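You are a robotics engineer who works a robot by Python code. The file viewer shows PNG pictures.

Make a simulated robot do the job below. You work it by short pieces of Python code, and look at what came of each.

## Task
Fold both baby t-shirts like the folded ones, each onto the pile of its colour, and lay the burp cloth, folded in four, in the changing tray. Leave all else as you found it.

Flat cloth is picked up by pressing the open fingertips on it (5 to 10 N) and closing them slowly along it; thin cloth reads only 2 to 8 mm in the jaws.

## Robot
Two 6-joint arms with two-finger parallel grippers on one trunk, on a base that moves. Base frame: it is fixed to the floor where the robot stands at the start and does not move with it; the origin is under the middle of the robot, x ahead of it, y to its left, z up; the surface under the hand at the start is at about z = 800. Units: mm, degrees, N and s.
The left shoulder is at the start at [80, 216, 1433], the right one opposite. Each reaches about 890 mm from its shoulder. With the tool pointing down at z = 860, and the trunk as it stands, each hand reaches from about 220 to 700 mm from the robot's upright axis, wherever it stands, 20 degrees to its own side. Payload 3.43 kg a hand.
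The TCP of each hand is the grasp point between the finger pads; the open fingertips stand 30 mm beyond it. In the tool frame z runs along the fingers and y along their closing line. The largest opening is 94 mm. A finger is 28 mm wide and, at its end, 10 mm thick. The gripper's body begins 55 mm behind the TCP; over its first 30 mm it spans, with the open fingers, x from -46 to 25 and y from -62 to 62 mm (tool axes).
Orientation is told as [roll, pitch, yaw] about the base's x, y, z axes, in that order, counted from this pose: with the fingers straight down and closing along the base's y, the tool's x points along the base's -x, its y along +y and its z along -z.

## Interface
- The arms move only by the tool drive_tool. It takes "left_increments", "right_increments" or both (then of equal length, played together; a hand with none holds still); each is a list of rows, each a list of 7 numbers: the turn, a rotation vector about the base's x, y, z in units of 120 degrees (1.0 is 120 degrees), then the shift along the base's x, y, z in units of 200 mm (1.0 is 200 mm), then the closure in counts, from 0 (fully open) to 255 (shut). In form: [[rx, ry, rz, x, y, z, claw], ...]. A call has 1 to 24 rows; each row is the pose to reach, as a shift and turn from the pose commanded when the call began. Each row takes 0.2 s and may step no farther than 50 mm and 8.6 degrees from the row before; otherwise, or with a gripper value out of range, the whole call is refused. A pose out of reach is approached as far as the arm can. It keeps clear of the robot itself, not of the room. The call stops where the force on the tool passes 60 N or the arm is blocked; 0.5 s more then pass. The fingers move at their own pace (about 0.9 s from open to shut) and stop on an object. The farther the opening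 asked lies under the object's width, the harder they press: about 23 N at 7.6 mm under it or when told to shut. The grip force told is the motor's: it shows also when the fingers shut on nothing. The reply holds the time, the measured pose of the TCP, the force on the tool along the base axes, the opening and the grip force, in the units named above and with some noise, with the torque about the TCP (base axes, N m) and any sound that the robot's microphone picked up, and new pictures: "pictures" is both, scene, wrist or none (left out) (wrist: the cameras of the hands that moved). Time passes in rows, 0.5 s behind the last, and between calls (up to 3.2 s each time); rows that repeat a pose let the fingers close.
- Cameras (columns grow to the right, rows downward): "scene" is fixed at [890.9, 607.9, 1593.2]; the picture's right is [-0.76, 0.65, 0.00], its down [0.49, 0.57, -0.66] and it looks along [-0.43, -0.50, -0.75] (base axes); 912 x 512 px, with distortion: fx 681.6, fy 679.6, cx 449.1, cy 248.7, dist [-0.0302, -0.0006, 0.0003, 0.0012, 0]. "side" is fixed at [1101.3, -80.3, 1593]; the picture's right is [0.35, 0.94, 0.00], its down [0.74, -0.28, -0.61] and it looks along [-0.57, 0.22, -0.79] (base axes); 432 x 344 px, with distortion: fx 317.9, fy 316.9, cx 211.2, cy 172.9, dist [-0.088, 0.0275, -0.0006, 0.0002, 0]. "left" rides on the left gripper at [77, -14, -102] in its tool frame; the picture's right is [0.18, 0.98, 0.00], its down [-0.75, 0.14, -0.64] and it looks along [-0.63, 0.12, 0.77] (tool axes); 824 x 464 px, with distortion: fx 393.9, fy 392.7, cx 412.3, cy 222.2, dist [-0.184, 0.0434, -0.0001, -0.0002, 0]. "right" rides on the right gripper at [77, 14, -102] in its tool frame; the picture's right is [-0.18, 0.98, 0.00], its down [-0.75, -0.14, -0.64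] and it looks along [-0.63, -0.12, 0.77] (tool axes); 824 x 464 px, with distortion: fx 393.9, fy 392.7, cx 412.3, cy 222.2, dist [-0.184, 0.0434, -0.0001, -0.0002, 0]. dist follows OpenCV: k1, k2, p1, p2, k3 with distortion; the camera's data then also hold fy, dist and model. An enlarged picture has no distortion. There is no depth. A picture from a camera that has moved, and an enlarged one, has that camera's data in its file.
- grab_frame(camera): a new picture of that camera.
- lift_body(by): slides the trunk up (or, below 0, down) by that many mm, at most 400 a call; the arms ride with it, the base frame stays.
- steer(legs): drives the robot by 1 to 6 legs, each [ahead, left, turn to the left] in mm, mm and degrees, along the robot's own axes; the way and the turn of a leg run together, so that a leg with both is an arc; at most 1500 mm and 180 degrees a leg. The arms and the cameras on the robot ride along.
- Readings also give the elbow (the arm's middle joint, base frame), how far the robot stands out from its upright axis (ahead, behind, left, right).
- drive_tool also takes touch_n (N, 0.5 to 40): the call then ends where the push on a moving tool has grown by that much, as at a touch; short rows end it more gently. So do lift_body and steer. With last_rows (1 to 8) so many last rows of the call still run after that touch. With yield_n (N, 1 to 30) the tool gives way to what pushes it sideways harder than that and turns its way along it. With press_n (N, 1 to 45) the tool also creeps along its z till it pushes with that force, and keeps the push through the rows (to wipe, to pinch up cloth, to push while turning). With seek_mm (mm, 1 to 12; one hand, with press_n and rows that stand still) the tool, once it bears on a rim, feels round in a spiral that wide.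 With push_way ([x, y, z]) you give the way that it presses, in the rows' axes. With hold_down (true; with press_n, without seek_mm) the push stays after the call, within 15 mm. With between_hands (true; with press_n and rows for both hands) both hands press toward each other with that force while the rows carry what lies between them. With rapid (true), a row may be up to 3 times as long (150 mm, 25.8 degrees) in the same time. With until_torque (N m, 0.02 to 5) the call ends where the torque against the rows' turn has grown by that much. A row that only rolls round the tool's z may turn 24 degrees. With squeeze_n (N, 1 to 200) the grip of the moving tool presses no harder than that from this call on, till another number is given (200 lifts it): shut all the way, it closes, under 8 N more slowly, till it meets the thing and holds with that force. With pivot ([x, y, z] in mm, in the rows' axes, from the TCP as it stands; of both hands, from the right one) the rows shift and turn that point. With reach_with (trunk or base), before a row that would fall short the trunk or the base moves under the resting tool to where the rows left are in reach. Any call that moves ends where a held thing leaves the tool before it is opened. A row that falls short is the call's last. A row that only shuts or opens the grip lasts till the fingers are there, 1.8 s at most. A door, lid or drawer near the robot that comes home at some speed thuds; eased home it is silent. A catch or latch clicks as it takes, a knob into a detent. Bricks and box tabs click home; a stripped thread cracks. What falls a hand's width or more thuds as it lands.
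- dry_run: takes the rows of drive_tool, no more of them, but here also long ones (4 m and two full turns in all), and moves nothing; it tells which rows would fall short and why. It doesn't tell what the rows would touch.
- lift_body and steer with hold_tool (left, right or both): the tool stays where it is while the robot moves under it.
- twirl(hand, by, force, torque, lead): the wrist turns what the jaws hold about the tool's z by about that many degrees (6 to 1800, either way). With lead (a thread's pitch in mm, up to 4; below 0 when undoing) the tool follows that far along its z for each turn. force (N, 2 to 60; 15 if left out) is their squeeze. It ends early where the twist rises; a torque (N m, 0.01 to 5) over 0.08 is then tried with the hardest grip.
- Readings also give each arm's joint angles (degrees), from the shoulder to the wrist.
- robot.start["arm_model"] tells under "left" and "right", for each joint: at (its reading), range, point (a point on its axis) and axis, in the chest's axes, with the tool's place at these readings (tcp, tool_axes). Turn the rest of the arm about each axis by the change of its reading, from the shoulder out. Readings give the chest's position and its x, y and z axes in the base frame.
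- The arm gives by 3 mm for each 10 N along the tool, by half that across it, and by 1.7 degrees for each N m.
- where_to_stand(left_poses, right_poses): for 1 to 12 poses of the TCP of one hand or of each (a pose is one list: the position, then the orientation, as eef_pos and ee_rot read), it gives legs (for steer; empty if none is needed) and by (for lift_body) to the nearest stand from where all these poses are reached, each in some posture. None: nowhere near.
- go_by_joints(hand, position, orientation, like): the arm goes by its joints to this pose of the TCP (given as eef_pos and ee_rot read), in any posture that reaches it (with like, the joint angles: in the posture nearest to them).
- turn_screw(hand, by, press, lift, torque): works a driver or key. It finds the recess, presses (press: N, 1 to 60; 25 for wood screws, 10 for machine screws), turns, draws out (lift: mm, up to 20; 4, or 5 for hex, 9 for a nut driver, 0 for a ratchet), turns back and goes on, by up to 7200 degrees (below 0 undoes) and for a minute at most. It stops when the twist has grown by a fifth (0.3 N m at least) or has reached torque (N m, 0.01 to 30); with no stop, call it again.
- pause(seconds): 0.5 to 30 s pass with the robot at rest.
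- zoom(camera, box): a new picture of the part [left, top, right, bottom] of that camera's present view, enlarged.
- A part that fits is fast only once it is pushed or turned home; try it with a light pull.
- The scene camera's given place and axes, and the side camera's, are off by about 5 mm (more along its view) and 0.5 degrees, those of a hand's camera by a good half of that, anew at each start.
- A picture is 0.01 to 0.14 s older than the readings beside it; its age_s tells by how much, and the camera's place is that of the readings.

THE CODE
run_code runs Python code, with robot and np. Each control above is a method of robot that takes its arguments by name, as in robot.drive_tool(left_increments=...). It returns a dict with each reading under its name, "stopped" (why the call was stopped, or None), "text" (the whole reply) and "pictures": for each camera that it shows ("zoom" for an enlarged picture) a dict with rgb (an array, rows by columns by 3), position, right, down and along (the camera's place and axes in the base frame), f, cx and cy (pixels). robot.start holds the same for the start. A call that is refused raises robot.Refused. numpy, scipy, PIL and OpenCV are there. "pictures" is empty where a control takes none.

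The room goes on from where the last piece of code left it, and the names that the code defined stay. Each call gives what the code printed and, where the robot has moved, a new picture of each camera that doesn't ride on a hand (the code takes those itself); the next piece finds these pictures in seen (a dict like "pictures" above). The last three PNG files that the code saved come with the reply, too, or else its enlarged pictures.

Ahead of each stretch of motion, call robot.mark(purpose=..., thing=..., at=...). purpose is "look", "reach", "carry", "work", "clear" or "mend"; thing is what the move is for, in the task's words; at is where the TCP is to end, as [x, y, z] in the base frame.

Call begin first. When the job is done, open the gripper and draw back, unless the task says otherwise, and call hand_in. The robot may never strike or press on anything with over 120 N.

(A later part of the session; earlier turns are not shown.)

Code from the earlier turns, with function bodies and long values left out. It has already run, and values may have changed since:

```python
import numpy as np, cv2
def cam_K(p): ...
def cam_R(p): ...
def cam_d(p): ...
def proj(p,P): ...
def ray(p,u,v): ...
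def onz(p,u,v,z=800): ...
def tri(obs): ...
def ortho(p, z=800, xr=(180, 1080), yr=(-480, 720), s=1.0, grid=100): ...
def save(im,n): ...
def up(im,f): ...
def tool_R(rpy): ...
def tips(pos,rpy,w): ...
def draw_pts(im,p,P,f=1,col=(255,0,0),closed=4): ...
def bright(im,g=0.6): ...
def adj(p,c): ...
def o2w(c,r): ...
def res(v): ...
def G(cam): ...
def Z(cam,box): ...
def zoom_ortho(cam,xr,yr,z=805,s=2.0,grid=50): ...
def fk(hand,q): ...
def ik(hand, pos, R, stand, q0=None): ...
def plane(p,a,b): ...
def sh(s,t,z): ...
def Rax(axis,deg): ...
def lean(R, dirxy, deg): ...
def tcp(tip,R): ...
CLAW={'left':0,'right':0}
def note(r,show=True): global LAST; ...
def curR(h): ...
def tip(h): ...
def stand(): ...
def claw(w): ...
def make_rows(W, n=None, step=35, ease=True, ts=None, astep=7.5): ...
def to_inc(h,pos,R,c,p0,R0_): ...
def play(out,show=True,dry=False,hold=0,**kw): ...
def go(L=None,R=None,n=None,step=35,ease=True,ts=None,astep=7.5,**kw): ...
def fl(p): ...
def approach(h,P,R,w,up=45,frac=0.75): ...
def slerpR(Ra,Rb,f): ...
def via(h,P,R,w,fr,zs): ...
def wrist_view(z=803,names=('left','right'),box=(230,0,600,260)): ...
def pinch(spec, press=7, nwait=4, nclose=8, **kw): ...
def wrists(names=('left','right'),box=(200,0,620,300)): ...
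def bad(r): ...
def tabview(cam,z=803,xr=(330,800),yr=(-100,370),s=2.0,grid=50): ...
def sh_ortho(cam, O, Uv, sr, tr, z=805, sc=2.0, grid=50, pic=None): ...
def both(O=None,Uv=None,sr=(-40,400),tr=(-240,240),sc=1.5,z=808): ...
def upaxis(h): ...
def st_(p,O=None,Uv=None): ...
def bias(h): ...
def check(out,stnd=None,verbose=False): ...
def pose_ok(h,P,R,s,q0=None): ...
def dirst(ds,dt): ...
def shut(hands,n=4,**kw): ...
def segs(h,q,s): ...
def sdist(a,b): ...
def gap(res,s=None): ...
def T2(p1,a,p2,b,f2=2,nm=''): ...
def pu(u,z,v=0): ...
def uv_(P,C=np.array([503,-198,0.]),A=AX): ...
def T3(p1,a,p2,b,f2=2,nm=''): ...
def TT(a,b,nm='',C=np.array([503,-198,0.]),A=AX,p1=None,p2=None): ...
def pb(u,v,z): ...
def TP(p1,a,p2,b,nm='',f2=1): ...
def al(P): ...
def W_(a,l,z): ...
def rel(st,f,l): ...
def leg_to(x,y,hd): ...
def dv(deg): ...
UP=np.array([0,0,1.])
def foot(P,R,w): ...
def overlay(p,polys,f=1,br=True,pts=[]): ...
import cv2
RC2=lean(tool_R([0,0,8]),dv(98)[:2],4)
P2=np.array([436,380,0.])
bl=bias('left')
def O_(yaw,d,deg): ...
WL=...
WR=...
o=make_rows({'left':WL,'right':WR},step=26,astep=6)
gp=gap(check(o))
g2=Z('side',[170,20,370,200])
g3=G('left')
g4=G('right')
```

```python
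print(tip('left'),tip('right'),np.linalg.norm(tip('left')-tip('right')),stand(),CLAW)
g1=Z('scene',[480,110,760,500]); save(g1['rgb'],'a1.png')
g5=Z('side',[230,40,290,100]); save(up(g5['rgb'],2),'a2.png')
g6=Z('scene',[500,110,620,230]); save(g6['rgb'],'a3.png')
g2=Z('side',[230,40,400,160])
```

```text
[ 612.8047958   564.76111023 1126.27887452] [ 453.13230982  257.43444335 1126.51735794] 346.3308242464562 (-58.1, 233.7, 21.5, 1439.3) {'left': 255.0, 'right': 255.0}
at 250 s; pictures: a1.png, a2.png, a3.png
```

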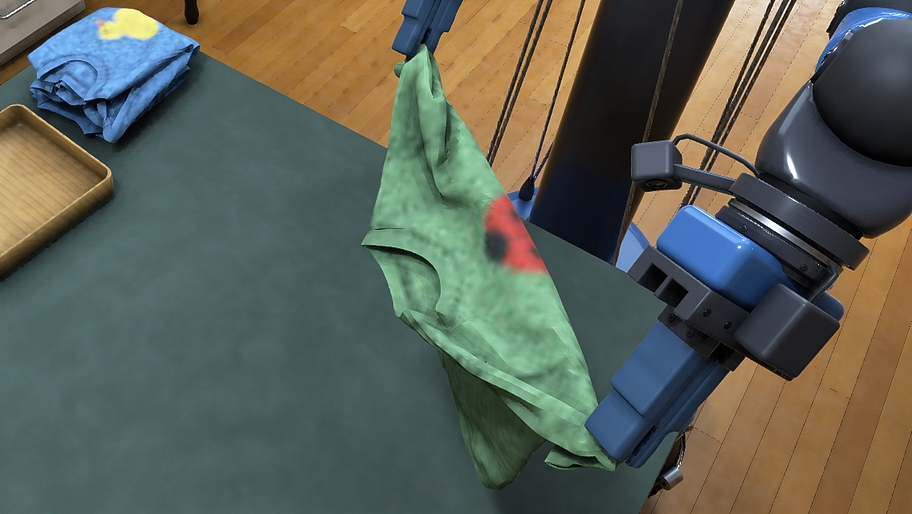

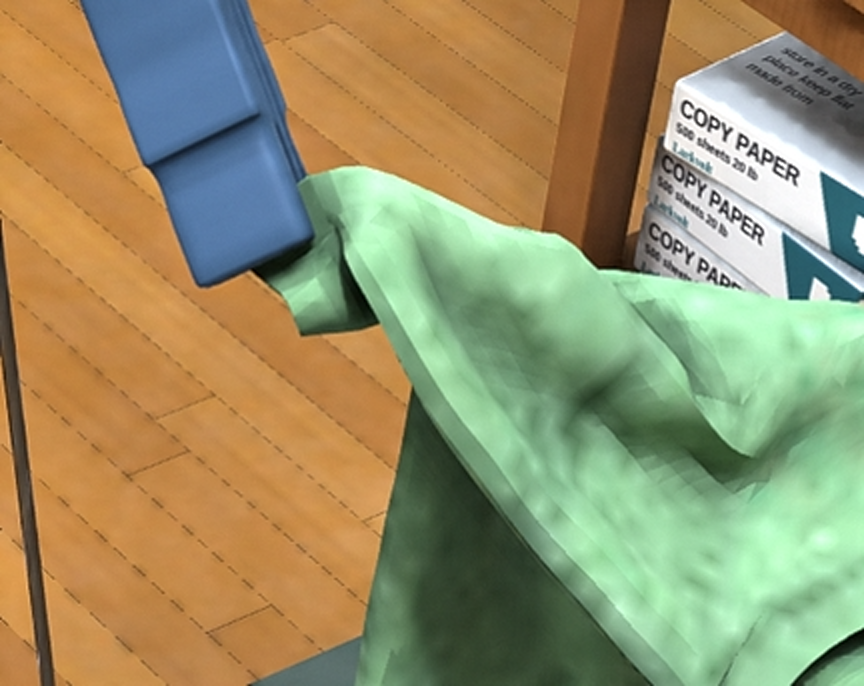

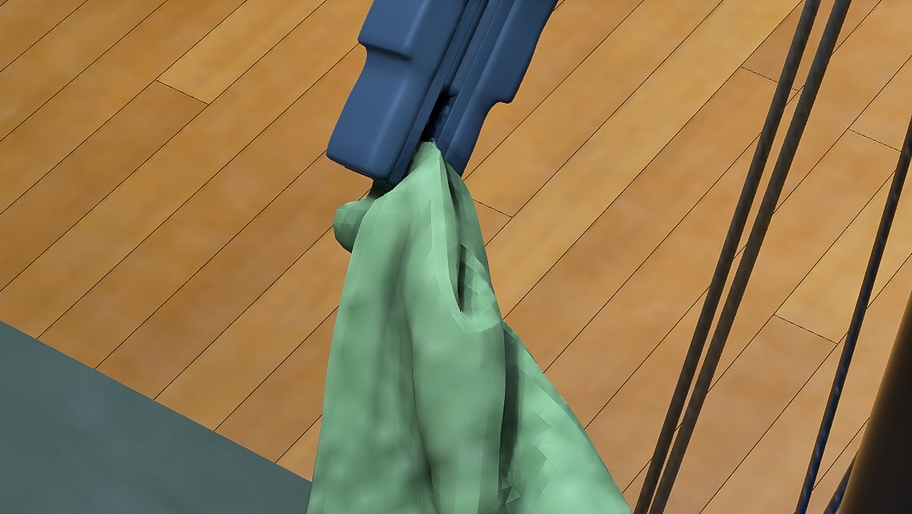

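```python
save(up(g2['rgb'],2),'a2.png')
g7=Z('right',[380,0,680,290]); save(bright(g7['rgb']),'a1.png')
g8=Z('left',[330,0,630,170]); save(bright(g8['rgb']),'a3.png')
```

```text
at 253 s; pictures: a2.png, a1.png, a3.png
```

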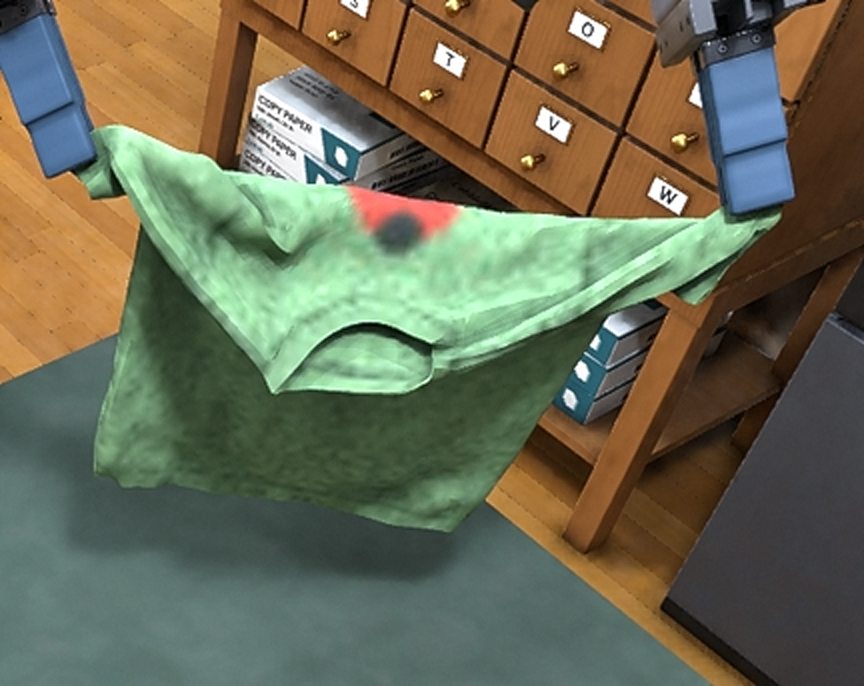

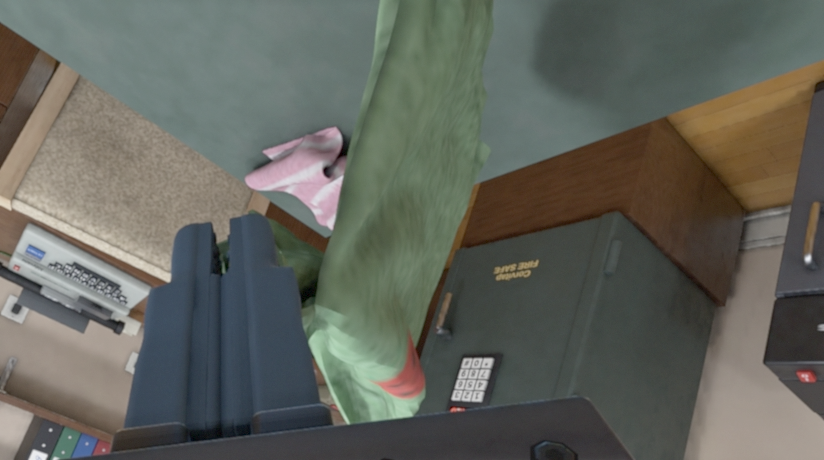

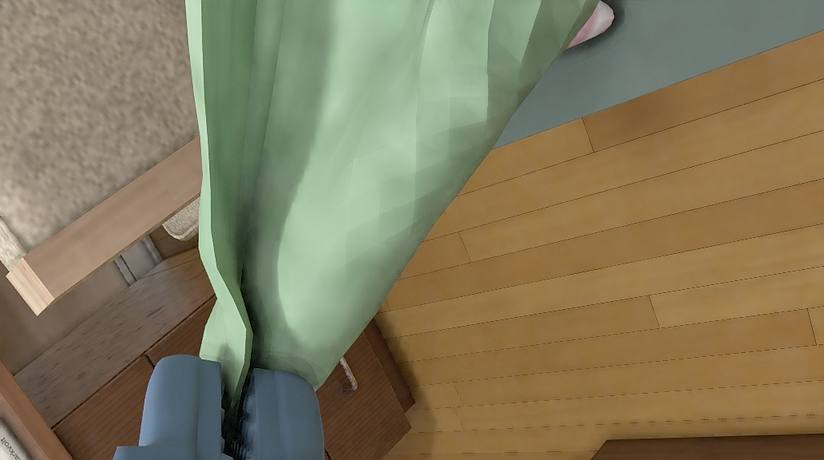

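```python
hR=TP(g1,(495,488),g2,(452,531),'hem R (left-hand side)',2)
cL=TP(g1,(362,244),g2,(274,391),'collar L',2)
cR=TP(g1,(400,316),g2,(432,375),'collar R',2)
hd=TP(g1,(497,243),g2,(400,230),'bird head',2)
hL=onz(g2,96/2,472/2,hR[2]); print('hem L',np.round(hL), np.linalg.norm(hL-hR))
nn=(tip('left')-tip('right')); nn/=np.linalg.norm(nn); mid=(tip('left')+tip('right'))/2; ff=np.array([nn[1],-nn[0],0])
for nm,P in [('hR',hR),('hL',hL),('cL',cL),('cR',cR),('head',hd)]: print(nm,np.round([(P-mid)@nn,(P-mid)@ff,(P-mid)[2]]))
```

```text
hem R (left-hand side) [562. 499. 872.] err 1.7
collar L [ 568.  330. 1044.] err 0.6
collar R [ 602.  402. 1060.] err 0.4
bird head [ 526.  418. 1096.] err 1.2
hem L [434. 306. 872.] 232.05691483661622
hR [  92.  -15. -254.]
hL [-139.  -39. -254.]
cL [-56.  69. -83.]
cR [ 23.  65. -67.]
head [  3.  -9. -31.]
at 253 s; pictures: none, as the robot has not moved
```

```python
psi=12.5-70
EH=dv(psi); EN=dv(psi+90)   # toward hem, toward far side
H0=W_(635,-32,0)
def pair(d,z,half=173): 
    m=H0+EH*d+EN*22+UP*z; return m+EN*half, m-EN*half
yaw=psi+90
prof=[(67,1075,45,42),(20,1015,43,38),(-70,935,38,30),(-170,865,34,22),(-240,822,30,18),(-250,813,30,18)]
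for st in [(-58.1,233.7,-7.5,1439),(-58.1,233.7,-7.5,1400),(-20,235,-7.5,1439),(-10,200,-5,1439)]:
    print(st, al([st[0],st[1],0]), np.round(np.linalg.norm(al([st[0],st[1],0])-[345,450])))
    for d,z,a1,a2 in prof:
        pl,pr=pair(d,z)
        print('  ',al(pl),al(pr),pose_ok('left',pl,O_(yaw,-28,a1),st),pose_ok('right',pr,O_(yaw,-25,a2),st))
```

```text
(-58.1, 233.7, -7.5, 1439) [ -6. 241.] 409.0
   [841. -28.] [ 516. -147.] (array([-10.,  67.,   0.,  12.,  12., -35.,  44.]), 7.5) (array([-11.,  14.,   0., 112., -19., -87., -34.]), 0.0)
   [825.  16.] [ 500. -102.] (array([ -8.,  58.,   0.,  21.,  14., -38.,  40.]), 0.0) (array([-16.,   9.,   0., 109., -20., -85., -28.]), 0.0)
   [794. 100.] [469. -18.] (array([ -2.,  43.,   0.,  39.,  15., -46.,  35.]), 0.0) (array([-26.,   5.,   0., 102., -20., -85., -16.]), 0.0)
   [760. 194.] [435.  76.] (array([  5.,  33.,   0.,  46.,  19., -49.,  26.]), 0.0) (array([-38.,   5.,   0.,  92., -18., -84.,  -2.]), 0.0)
   [736. 260.] [411. 142.] (array([ 11.,  30.,   0.,  45.,  20., -50.,  20.]), 0.0) (array([-46.,   7.,   0.,  83., -16., -82.,   7.]), 0.0)
   [733. 270.] [408. 151.] (array([ 12.,  30.,   0.,  44.,  21., -49.,  18.]), 0.0) (array([-48.,   8.,   0.,  80., -16., -81.,   9.]), 0.0)
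(-58.1, 233.7, -7.5, 1400) [ -6. 241.] 409.0
   [841. -28.] [ 516. -147.] (array([-10.,  67.,   0.,  21.,  10., -43.,  46.]), 0.0) (array([-11.,  17.,   0., 115., -19., -94., -37.]), 0.0)
   [825.  16.] [ 500. -102.] (array([ -8.,  54.,   0.,  37.,  11., -49.,  44.]), 0.0) (array([-16.,  11.,   0., 113., -20., -91., -30.]), 0.0)
   [794. 100.] [469. -18.] (array([ -2.,  41.,   0.,  50.,  14., -55.,  38.]), 0.0) (array([-26.,   6.,   0., 107., -20., -91., -18.]), 0.0)
   [760. 194.] [435.  76.] (array([  5.,  31.,   0.,  57.,  17., -58.,  30.]), 0.0) (array([-38.,   5.,   0.,  98., -18., -91.,  -4.]), 0.0)
   [736. 260.] [411. 142.] (array([ 11.,  27.,   0.,  57.,  18., -59.,  23.]), 0.0) (array([-46.,   7.,   0.,  90., -16., -89.,   5.]), 0.0)
   [733. 270.] [408. 151.] (array([ 12.,  27.,   0.,  56.,  18., -58.,  22.]), 0.0) (array([-48.,   7.,   0.,  88., -16., -87.,   7.]), 0.0)
(-20, 235, -7.5, 1439) [ 31. 234.] 381.0
   [841. -28.] [ 516. -147.] (array([-12.,  52.,   0.,  44.,   8., -52.,  49.]), 0.0) (array([-11.,   8.,   0., 119., -19., -89., -35.]), 0.0)
   [825.  16.] [ 500. -102.] (array([ -9.,  44.,   0.,  50.,  10., -52.,  46.]), 0.0) (array([-17.,   3.,   0., 116., -21., -86., -28.]), 0.0)
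   [794. 100.] [469. -18.] (array([ -3.,  33.,   0.,  57.,  13., -54.,  39.]), 0.0) (array([-28.,  -1.,   0., 108., -21., -86., -14.]), 0.0)
   [760. 194.] [435.  76.] (array([  5.,  24.,   0.,  60.,  17., -55.,  29.]), 0.0) (array([-41.,  -0.,   0.,  98., -19., -86.,   0.]), 0.0)
   [736. 260.] [411. 142.] (array([ 11.,  21.,   0.,  59.,  19., -56.,  22.]), 0.0) (array([-50.,   2.,   0.,  88., -17., -84.,  10.]), 0.0)
   [733. 270.] [408. 151.] (array([ 12.,  21.,   0.,  58.,  19., -55.,  20.]), 0.0) (array([-51.,   3.,   0.,  86., -17., -83.,  12.]), 0.0)
(-10, 200, -5, 1439) [ 34. 197.] 401.0
   [841. -28.] [ 516. -147.] (array([-11.,  49.,   0.,  50.,  10., -55.,  46.]), 0.0) (array([-14.,   6.,   0., 122., -22., -91., -31.]), 0.0)
   [825.  16.] [ 500. -102.] (array([ -9.,  42.,   0.,  54.,  12., -54.,  43.]), 0.0) (array([-21.,   1.,   0., 118., -24., -89., -23.]), 0.0)
   [794. 100.] [469. -18.] (array([ -2.,  32.,   0.,  59.,  15., -56.,  35.]), 0.0) (array([-32.,  -1.,   0., 109., -23., -89.,  -9.]), 0.0)
   [760. 194.] [435.  76.] (array([  6.,  24.,   0.,  61.,  19., -56.,  25.]), 0.0) (array([-44.,   0.,   0.,  97., -20., -88.,   6.]), 0.0)
   [736. 260.] [411. 142.] (array([ 12.,  22.,   0.,  59.,  20., -57.,  17.]), 0.0) (array([-53.,   4.,   0.,  87., -17., -85.,  16.]), 0.0)
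   [733. 270.] [408. 151.] (array([ 14.,  21.,   0.,  58.,  21., -56.,  16.]), 0.0) (array([-54.,   4.,   0.,  84., -17., -84.,  18.]), 0.0)
at 253 s; pictures: none, as the robot has not moved
```

```python
robot.mark(purpose="carry", thing="green t-shirt, to lay it flat on its front", at=list(map(float,pair(-250,840)[0])))
lg=leg_to(-28,240,-5); print(lg)
r=robot.steer(legs=[lg]); note(r); print(stand(), al(tip('left')), al(tip('right')))
g2=Z('side',[140,60,360,260]); save(up(g2['rgb'],2),'a2.png')
```

```text
[30.967796295628297, 1.9328578178271891, -26.5]
t 255.6 stopped: None
  left tip [ 718.7  236.5 1127.1] rot [-40.4, -22.4, 39.7] F [-0.8, -0.2, -0.6] w 3.5 g 4.5
  right tip [ 438.9   33.5 1125. ] rot [-32.1, -29.9, 40.0] F [0.2, 0.8, 0.2] w 2.8 g 22.6
(-26.0, 239.3, -5.0, 1440.0) [753.  75.] [436. -63.]
at 256 s; pictures: scene, side, a2.png
```

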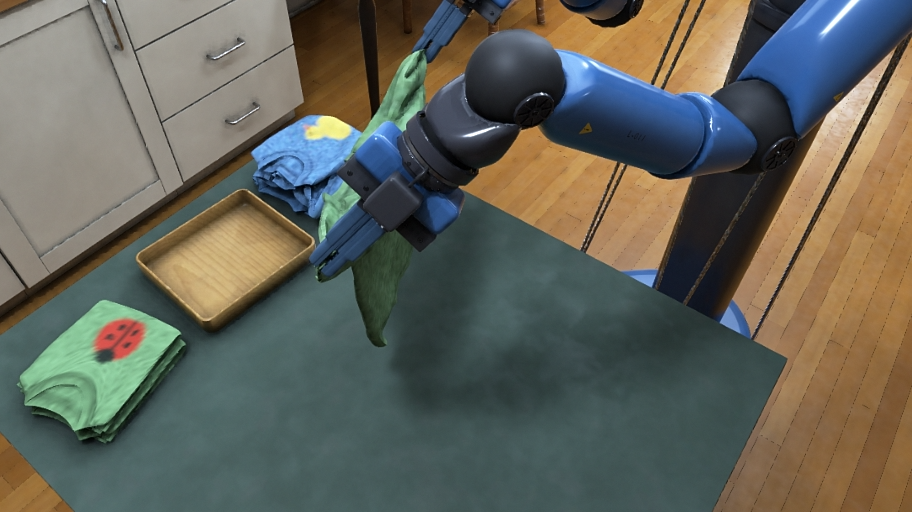

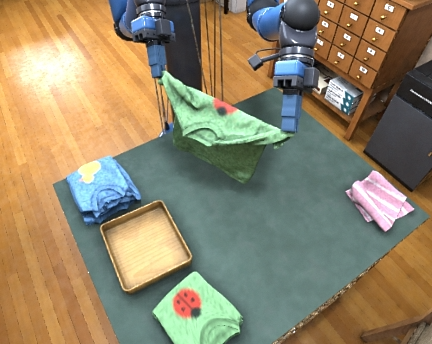

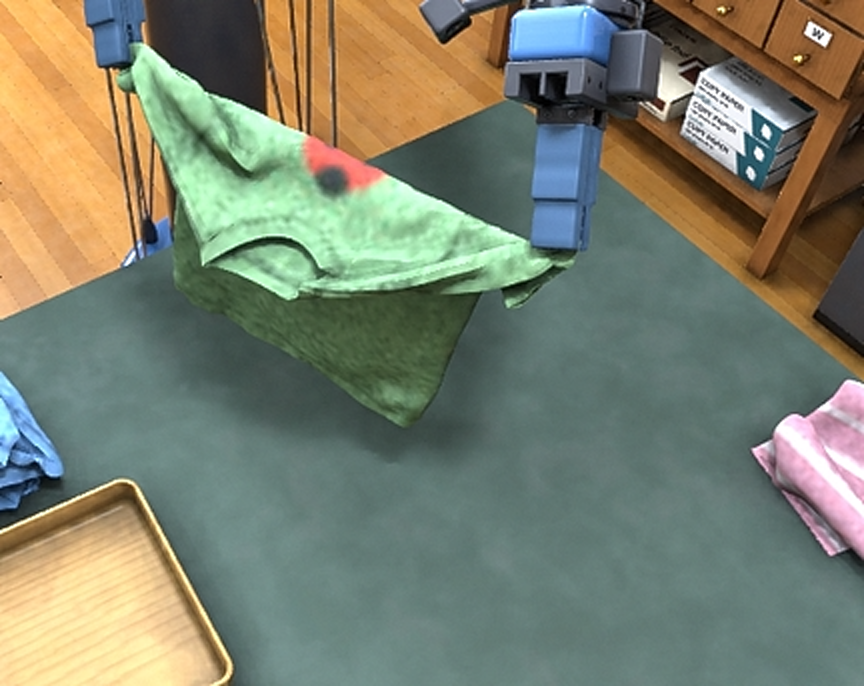

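```python
prof=[(92,1088,55,44,173),(45,1048,48,40,173),(-65,968,40,31,174),(-175,885,34,22,175),(-240,832,30,17,177),(-255,815,29,15,178)]
WL=[];WR=[]
for d,z,a1,a2,hf in prof:
    pl,pr=pair(d,z,hf); WL.append((pl,O_(yaw,-28,a1),None)); WR.append((pr,O_(yaw,-25,a2),None))
o=make_rows({'left':WL[:1],'right':WR[:1]},step=28,astep=5)
play(o,dry=True); print(gap(check(o)))
r=play(o)
o=make_rows({'left':WL[1:],'right':WR[1:]},step=26,astep=5)
play(o,dry=True); gp=gap(check(o)); print(gp)
g2=Z('side',[120,90,340,290]); save(up(g2['rgb'],2),'a2.png')
```

```text
dry 8 rows: every row is in reach
left err 0.0 min [-15.  34.   0.  32.   8. -75.  47.] max [-11.  56.   0.  87.  11. -34.  49.] elbow z 1158.0
right err 0.0 min [-15.  -2.   0. 119. -17. -99. -38.] max [ -5.   9.   0. 141. -15. -87. -29.] elbow z 1077.0
arm gap [196 197 197 198 198 196 195 193]
192.64437299565446
t 260.2 stopped: None
  left tip [ 840.6  135.1 1090. ] rot [-51.1, -23.6, 43.9] F [0.0, 0.5, 0.0] w 3.5 g 4.1
  right tip [ 547.6  -53.5 1088.5] rot [-39.4, -21.9, 40.7] F [-0.5, -0.8, -0.4] w 2.8 g 23.1
  | left joints allow a turn about the tool's z of: [220.0, -120.0] | right joints allow a turn about the tool's z of: [210.0, -130.0]
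dry 19 rows: every row is in reach
left err 0.0 min [-15.  24.   0.  34.  11. -57.  20.] max [  9.  55.   0.  61.  19. -37.  47.] elbow z 1126.0
right err 0.0 min [-48.  -2.   0.  89. -21. -90. -38.] max [ -6.   8.   0. 119. -14. -84.  11.] elbow z 1077.0
arm gap [194 189 184 179 175 171 167 162 157 152 147 141 136 131 125 119 114 112
 113]
112.44271891961105
at 261 s; pictures: scene, side, a2.png
```

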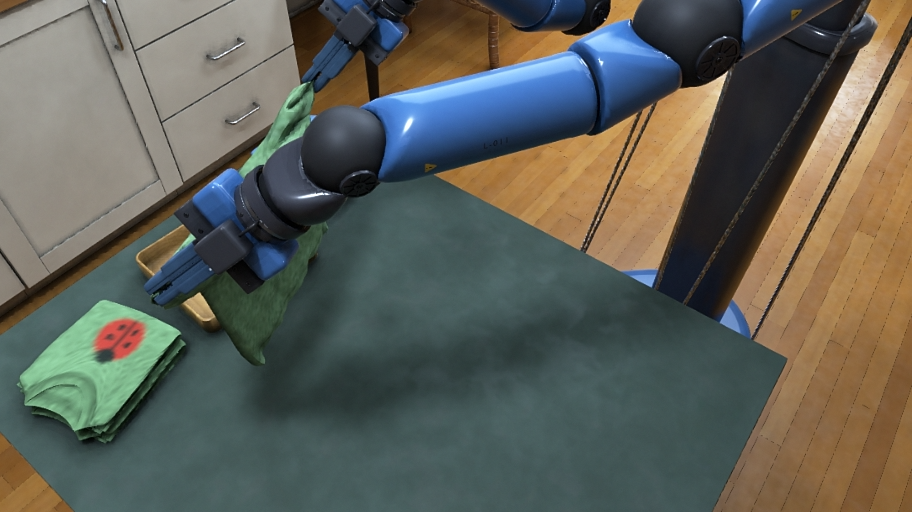

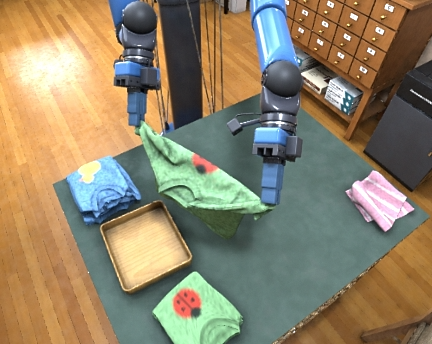

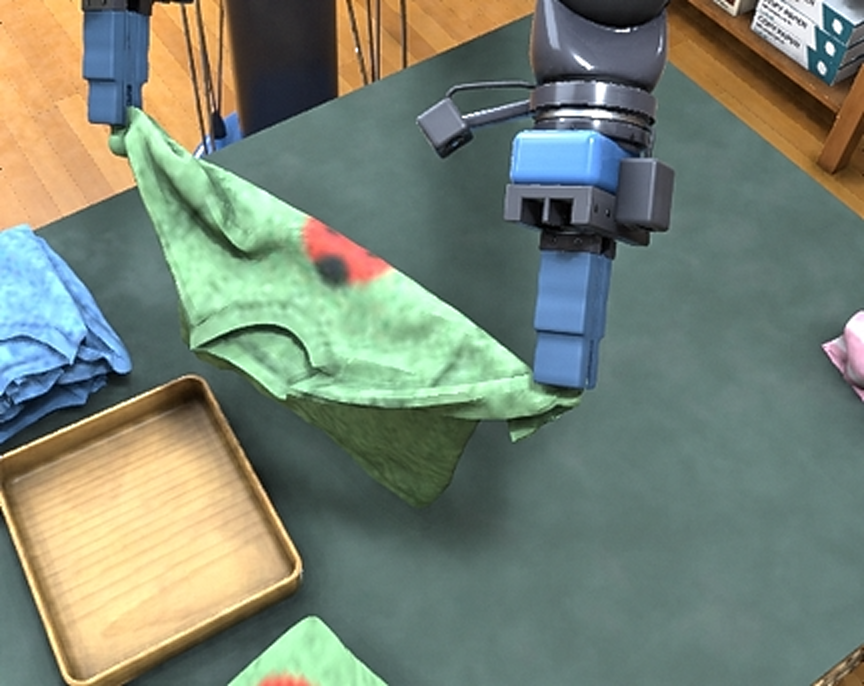

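```python
r=play(o)
g1=Z('scene',[240,170,660,480]); save(g1['rgb'],'a1.png')
g2=Z('side',[140,90,350,270]); save(up(g2['rgb'],2),'a2.png')
g3=G('left'); g4=G('right'); save(np.vstack([bright(g3['rgb'])[:300],bright(g4['rgb'])[:300]]),'a3.png')
```

```text
t 267.3 stopped: None
  left tip [657.3 429.  813.4] rot [-25.6, -14.2, 35.8] F [0.6, -0.7, 0.5] w 3.5 g 4.1
  right tip [359.5 239.9 814.5] rot [-12.7, -7.9, 33.0] F [0.4, 0.2, 0.0] w 2.8 g 23.7
  | left joints allow a turn about the tool's z of: [190.0, -150.0] | right joints allow a turn about the tool's z of: [160.0, -180.0]
at 268 s; pictures: scene, side, a1.png, a2.png, a3.png
```

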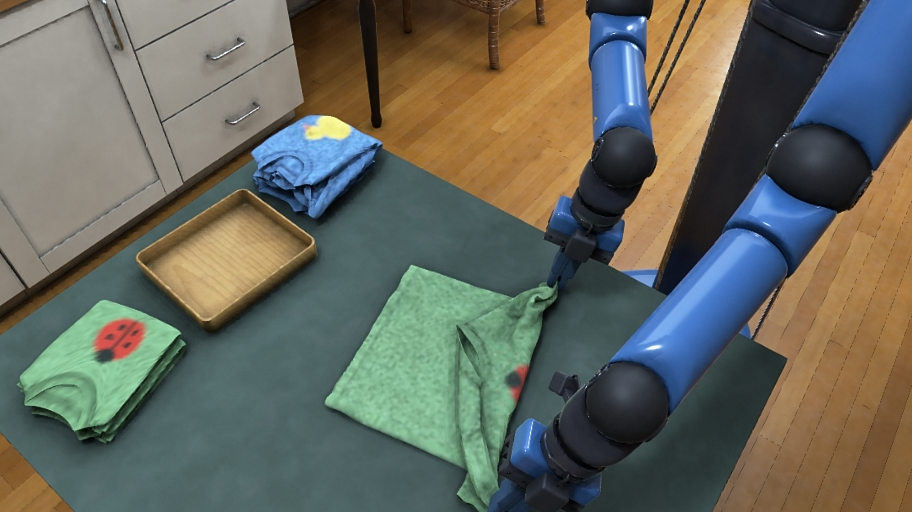

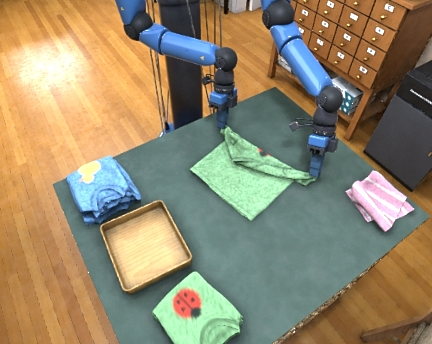

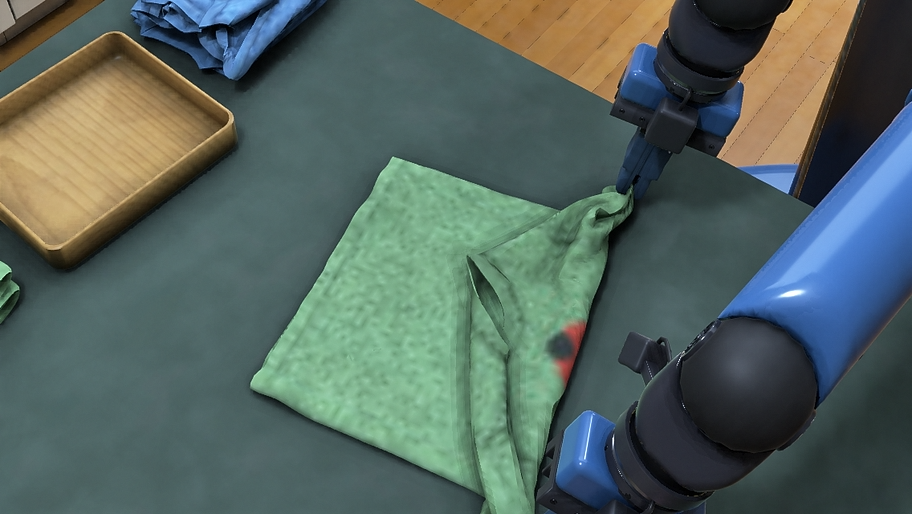

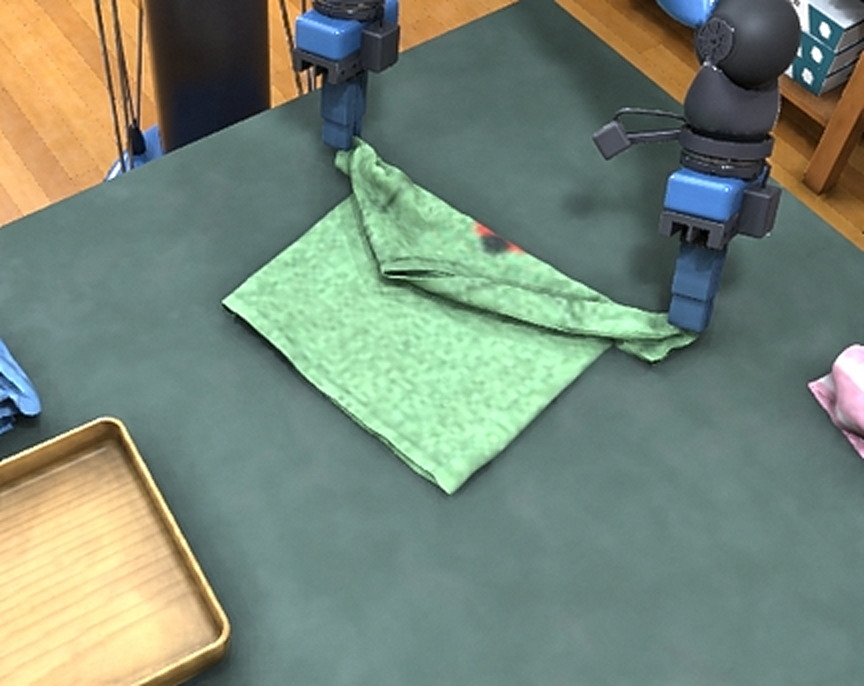

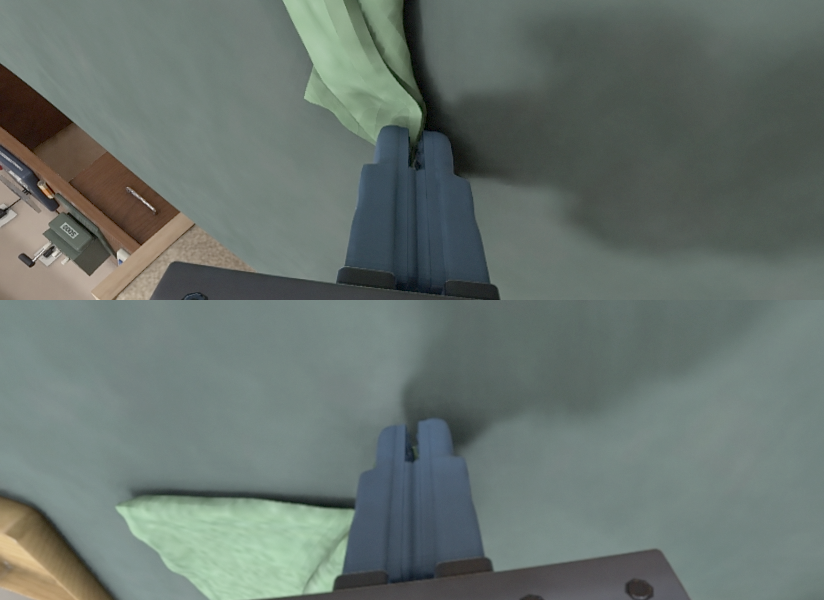

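```python
hL=TP(g1,(393,157),g2,(224,301),'hem near',2); hR=TP(g1,(251,386),g2,(450,492),'hem far',2)
cL=TP(g1,(468,256),g2,(383,275),'collar L',2); cR=TP(g1,(508,350),g2,(440,272),'collar R',2)
print(np.linalg.norm(hL-hR), al(hL),al(hR))
HG=(hL+hR)/2; HG[2]=0; VG=(hR-hL); VG[2]=0; VG/=np.linalg.norm(VG); UG=np.array([-VG[1],VG[0],0])
print(HG,np.degrees(np.arctan2(VG[1],VG[0])))
def gs(s,t,z=0): return HG+UG*s+VG*t+UP*z
def sg(P): d=np.array(P,float)-HG; return np.round([d@UG,d@VG,P[2]],0)
print(sg(cL),sg(cR),sg(tip('left')),sg(tip('right')))
def gortho(p,sr=(-30,390),tr=(-250,250),z=806,sc=1.7,grid=50,O=None,U_=None,V_=None):
    O=HG if O is None else O; U_=UG if U_ is None else U_; V_=VG if V_ is None else V_
    ss=np.arange(sr[1],sr[0],-1/sc); tt=np.arange(tr[1],tr[0],-1/sc)
    S,T=np.meshgrid(ss,tt)   # columns: s falling (collar left), rows: t falling (far side up)
    P=O[None,None,:]*np.array([1,1,0])+S[...,None]*U_+T[...,None]*V_+UP*z
    q=proj(p,P.reshape(-1,3)).reshape(S.shape+(2,)).astype(np.float32)
    im=np.ascontiguousarray(cv2.remap(p['rgb'],q[...,0],q[...,1],cv2.INTER_CUBIC))
    ov=im.copy()
    for s in range(int(np.ceil(sr[0]/grid))*grid,sr[1],grid):
        x=int((sr[1]-s)*sc); cv2.line(ov,(x,0),(x,im.shape[0]),(255,255,255),1); cv2.putText(im,str(s),(x+2,12),0,0.4,(255,255,0),1)
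    for t in range(int(np.ceil(tr[0]/grid))*grid,tr[1],grid):
        y=int((tr[1]-t)*sc); cv2.line(ov,(0,y),(im.shape[1],y),(255,255,255),1); cv2.putText(im,str(t),(2,y-2),0,0.4,(255,255,0),1)
    return cv2.addWeighted(im,0.8,ov,0.2,0)
def zbox(cam,pts,m=8):
    p=G(cam); q=proj(p,np.array(pts,float)); H_,W2=p['rgb'].shape[:2]
    return [int(max(0,q[:,0].min()-m)),int(max(0,q[:,1].min()-m)),int(min(W2,q[:,0].max()+m)),int(min(H_,q[:,1].max()+m))]
def gboth(sr=(-30,390),tr=(-250,250),z=806,sc=1.7,name='a1.png',**kw):
    O=kw.get('O',HG); U_=kw.get('U_',UG); V_=kw.get('V_',VG)
    pts=[O*np.array([1,1,0])+U_*s+V_*t+UP*z for s in sr for t in tr]
    a=Z('scene',zbox('scene',pts,2)); b=Z('side',zbox('side',pts,2))
    save(np.hstack([gortho(a,sr,tr,z,sc,**kw),gortho(b,sr,tr,z,sc,**kw)]),name); return a,b
gboth(z=812)
```

```text
hem near [501.  77. 815.] err 0.1
hem far [727. 181. 804.] err 0.1
collar L [527. 210. 824.] err 1.2
collar R [530. 274. 785.] err 13.7
249.60827517085107 [506. -34.] [749.  19.]
[614.19635572 129.04659106   0.        ] 24.748567006975055
[110. -46. 824.] [167. -16. 785.] [254. 165. 813.] [ 207. -185.  815.]
at 268 s; pictures: a1.png
```

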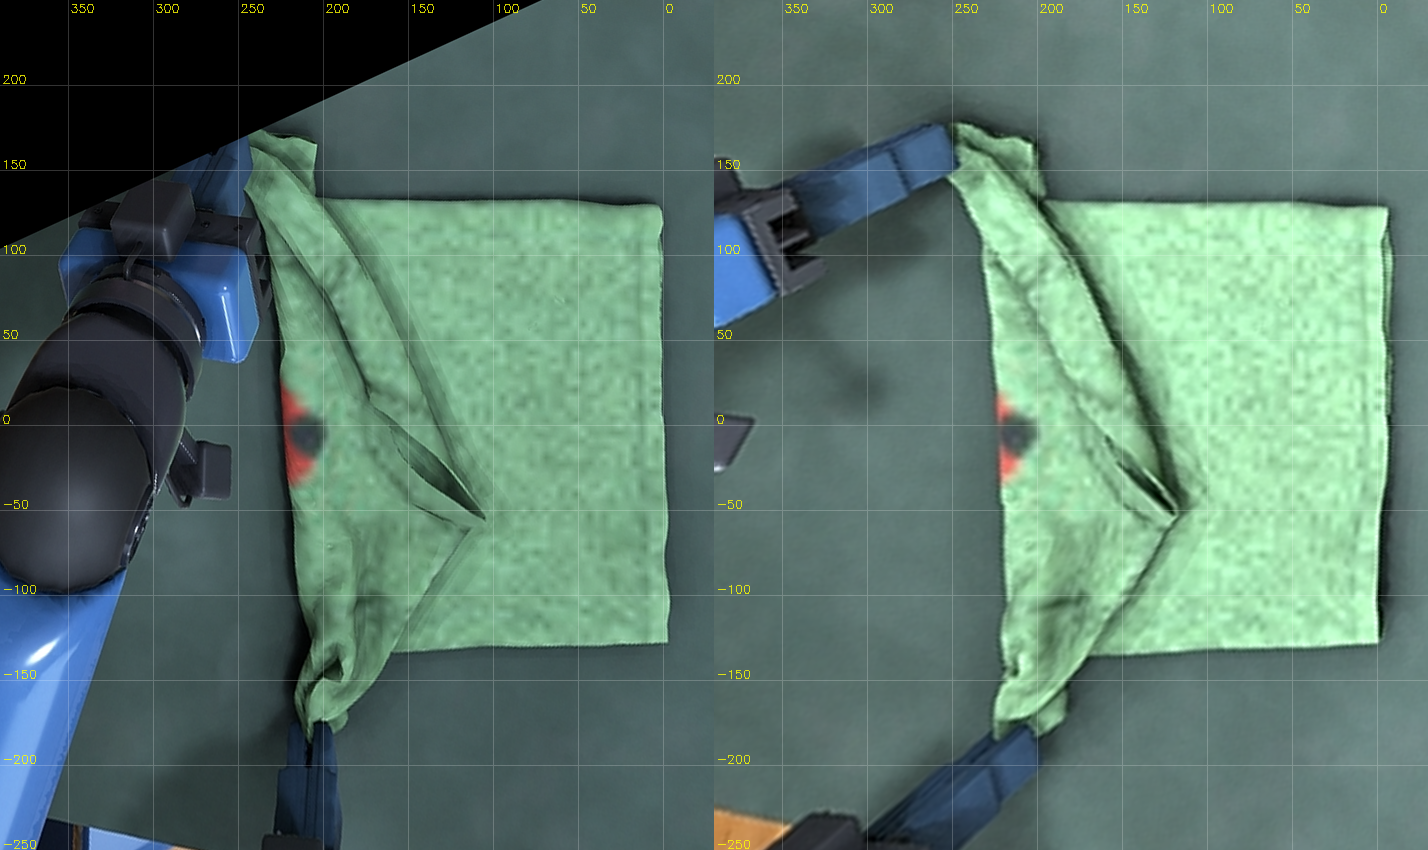

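```python
tl,tr=tip('left'),tip('right'); Rl,Rr=curR('left'),curR('right')
yV=float(np.degrees(np.arctan2(VG[1],VG[0])))
RF=lean(tool_R([0,0,yV]),UG[:2],10)
WL=[(tl+UP*2,Rl,24),(tl+UP*12+VG*14,Rl,26),(tl+UP*70+VG*5,O_(yaw,-28,20),30),(gs(175,50,910),O_(yV,-28,3),36),(gs(122,-15,900),RF,38)]
WR=[(tr+UP*2,Rr,26),(tr+UP*12-VG*14,Rr,28),(tr+UP*60-VG*30,Rr,30),(tr+UP*100-VG*25-UG*110,O_(yaw,-25,8),34),(tr+UP*115-VG*10-UG*240,O_(yaw,-25,0),34)]
o=make_rows({'left':WL,'right':WR},n=17,ts=[0.17,0.3,0.5,0.78,1.0],ease=False)
play(o,dry=True); gp=gap(check(o)); print(gp, al(WR[-1][0]), len(o['left'][0]))
```

```text
dry 17 rows: every row is in reach
left err 0.0 min [-22.  24.   0.  52.  -6. -99.  20.] max [ 10.  35.   0.  72.  18. -54.  51.] elbow z 1125.0
right err 0.0 min [ -49.   -3.    0.   88.  -14. -110.  -32.] max [ -5.  11.   0. 110.   0. -85.  11.] elbow z 1076.0
arm gap [110 111 113 107 102  99 103 114 124 126 127 111  97  84  75  71  72]
70.97063575481135 [444. -81.] 17
at 268 s; pictures: scene, side
```

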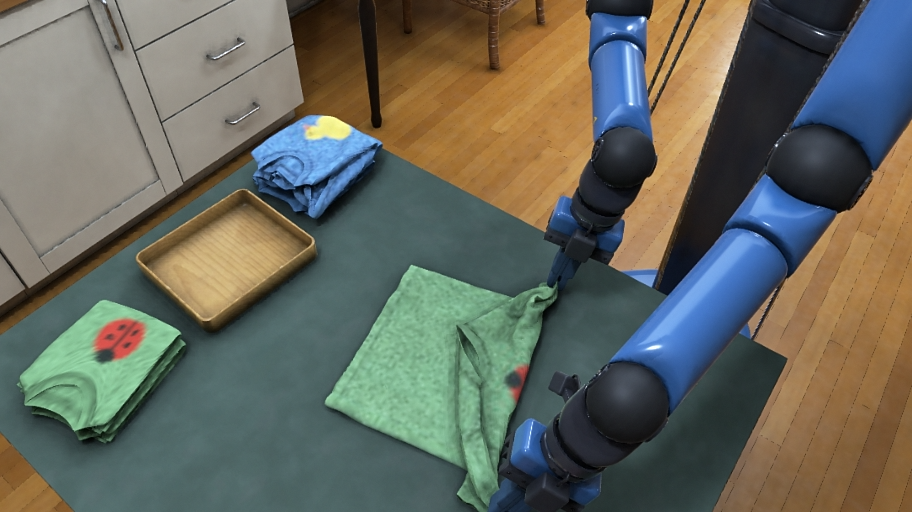

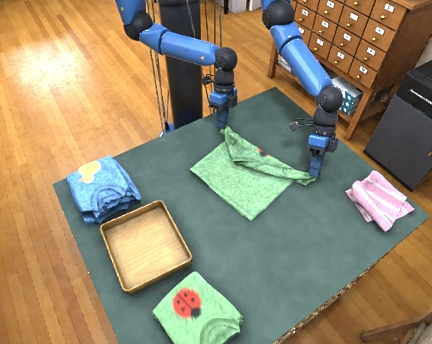

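```python
WR[-1]=(tr+UP*115-VG*10-UG*265,O_(yaw,-25,0),34); WR[-2]=(tr+UP*100-VG*25-UG*125,O_(yaw,-25,8),34)
o=make_rows({'left':WL,'right':WR},n=18,ts=[0.17,0.3,0.48,0.76,1.0],ease=False)
robot.mark(purpose="reach", thing="green t-shirt's collar, to turn it out", at=list(map(float,gs(112,-42,842))))
r=play(o)
g1,g2=gboth(z=812)
g3=Z('left',[180,0,640,260]); save(bright(g3['rgb']),'a3.png')
g4=Z('side',[195,115,305,200]); save(up(g4['rgb'],2),'a2.png')
```

```text
t 272.3 stopped: None
  left tip [550.7 231.7 899.5] rot [10.0, 0.3, 24.6] F [-0.5, -0.1, -0.3] w 37.5 g 0.1
  right tip [461.3  -5.3 931.4] rot [0.1, -0.2, 32.9] F [0.7, 0.0, 0.0] w 33.5 g 0.0
  | left joints allow a turn about the tool's z of: [220.0, -120.0] | right joints allow a turn about the tool's z of: [200.0, -130.0]
at 272 s; pictures: scene, side, a1.png, a3.png, a2.png
```

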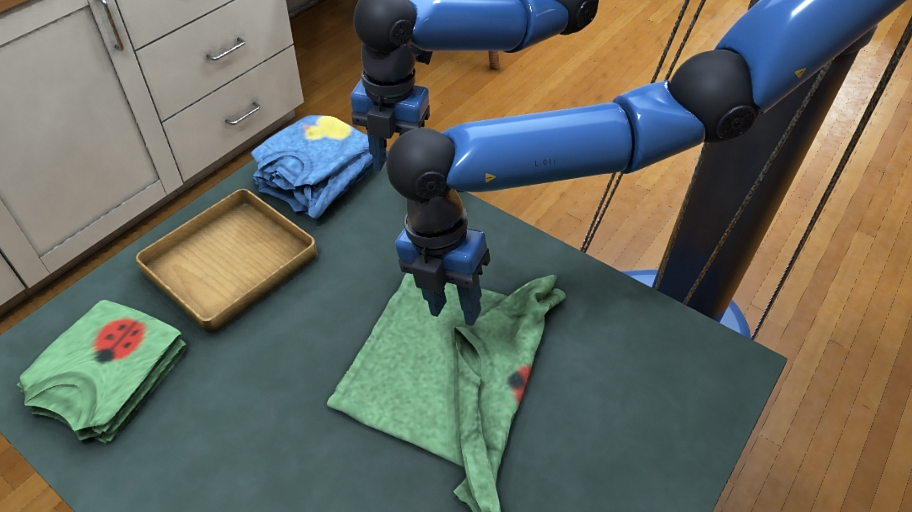

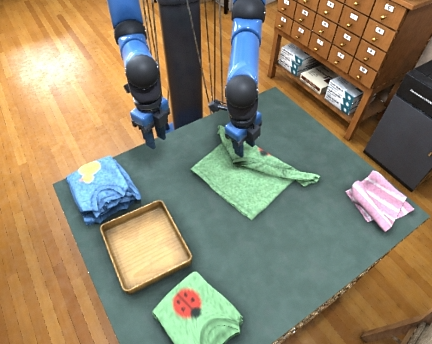

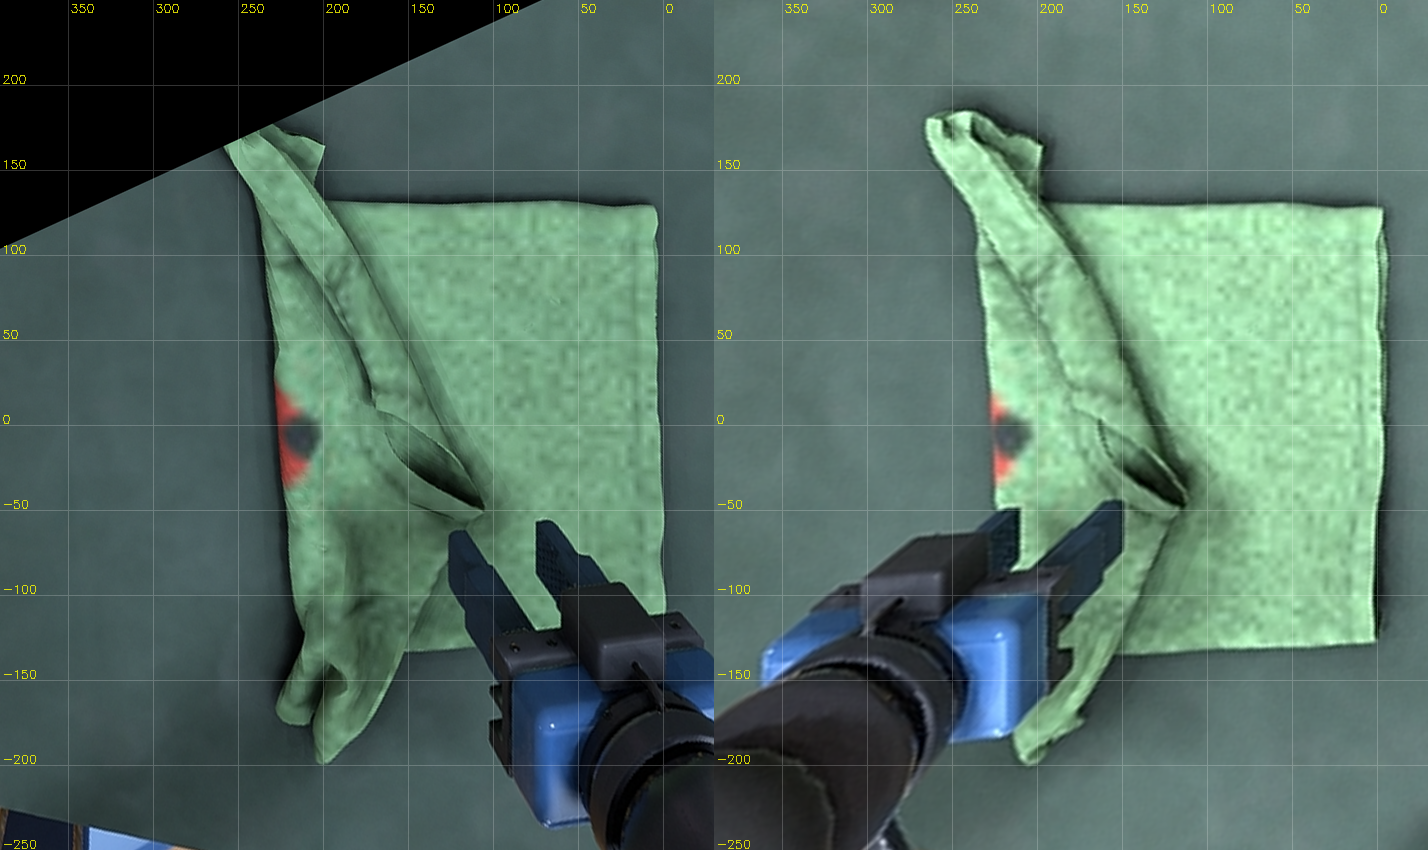

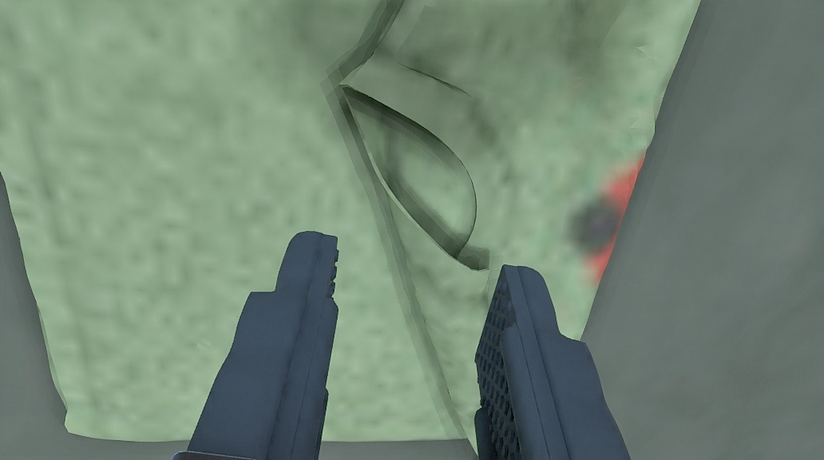

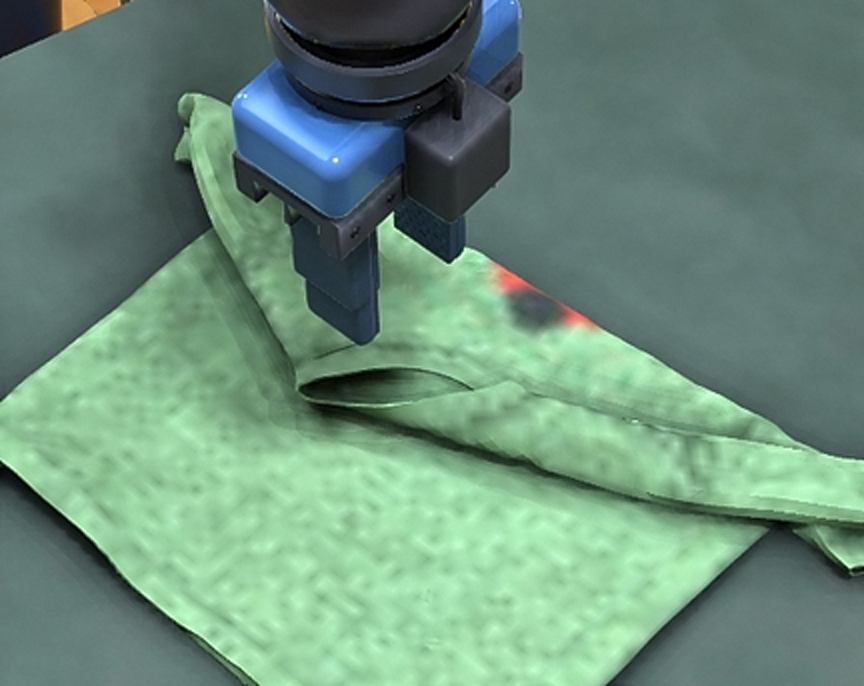

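```python
cL=TP(g3,(342,88),g4,(298,388),'L',2); cR=TP(g3,(489,268),g4,(516,383),'R',2); x=TP(g3,(457,259),g4,(474,390),'x',2)
print(sg(cL),sg(cR),sg(x))
def curve3(p1,pts1,p2,pts2,f2=2):
    # for each point of curve 1, find the best matching point on densely sampled curve 2
    pts2=np.array(pts2,float); d=np.r_[0,np.cumsum(np.linalg.norm(np.diff(pts2,axis=0),axis=1))]; u=np.linspace(0,d[-1],150)
    C2=np.c_[np.interp(u,d,pts2[:,0]),np.interp(u,d,pts2[:,1])]/f2
    R2_=[ray(p2,*q) for q in C2]; out=[]
    for a in pts1:
        o1,d1=ray(p1,*a); best=None
        for o2,d2 in R2_:
            A=np.c_[d1,-d2]; t=np.linalg.lstsq(A,o2-o1,rcond=None)[0]; e=np.linalg.norm(o1+d1*t[0]-o2-d2*t[1])
            if best is None or e<best[0]: best=(e,o1+d1*t[0])
        out.append(best[1])
    return np.array(out)
bn=curve3(g3,[(360,135),(378,175),(400,208),(428,236)],g4,[(298,392),(320,402),(360,406),(410,402),(445,395),(474,390)])
print([sg(p) for p in bn])
fn=curve3(g3,[(385,103),(430,130),(462,165),(476,205)],g4,[(300,385),(335,374),(390,368),(430,372),(474,390)])
print([sg(p) for p in fn])
```

```text
L [532. 208. 823.] err 0.9
R [558. 292. 819.] err 1.7
x [559. 274. 825.] err 0.2
[106. -42. 823.] [172.  17. 819.] [154.  10. 825.]
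[array([113., -28., 819.]), array([120., -16., 822.]), array([129.,  -7., 824.]), array([141.,   2., 825.])]
[array([120., -39., 820.]), array([137., -32., 816.]), array([151., -21., 814.]), array([161.,  -6., 812.])]
at 272 s; pictures: none, as the robot has not moved
```

```python
e=UG*0.72-VG*0.69
Rg=tool_R([0,0,yV+44])
Pg=gs(126,-10)-e*4
W=[(Pg+UP*850,tool_R([0,0,yV+40]),28),(Pg+UP*810.5,Rg,27)]
o=make_rows({'left':W},step=20,astep=7)
play(o,dry=True); gp=gap(check(o)); print(gp)
if gp>25:
    r=play(o)
g3=Z('left',[250,0,580,220]); save(bright(g3['rgb']),'a3.png')
g4=Z('side',[205,125,285,190]); save(up(g4['rgb'],2),'a2.png')
g5=Z('scene',[410,290,550,420]); save(g5['rgb'],'a1.png')
```

```text
dry 10 rows: every row is in reach
left err 0.0 min [-22.  30.   0.  44.  -5. -98.  54.] max [-18.  35.   0.  57.   0. -77.  92.] elbow z 1145.0
arm gap [ 91  92  94  97 102 107 113 119 128 133]
90.93185960879185
t 274.8 stopped: None
  left tip [554.4 239.4 810.7] rot [-0.1, 0.0, 68.8] F [0.2, -0.9, 0.5] w 27.4 g 0.1
  right tip [461.1  -5.  931.2] rot [0.1, -0.2, 32.9] F [0.5, -0.9, -0.9] w 33.5 g 0.1
  | left joints allow a turn about the tool's z of: [260.0, -80.0]
at 275 s; pictures: scene, side, a3.png, a2.png, a1.png
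```

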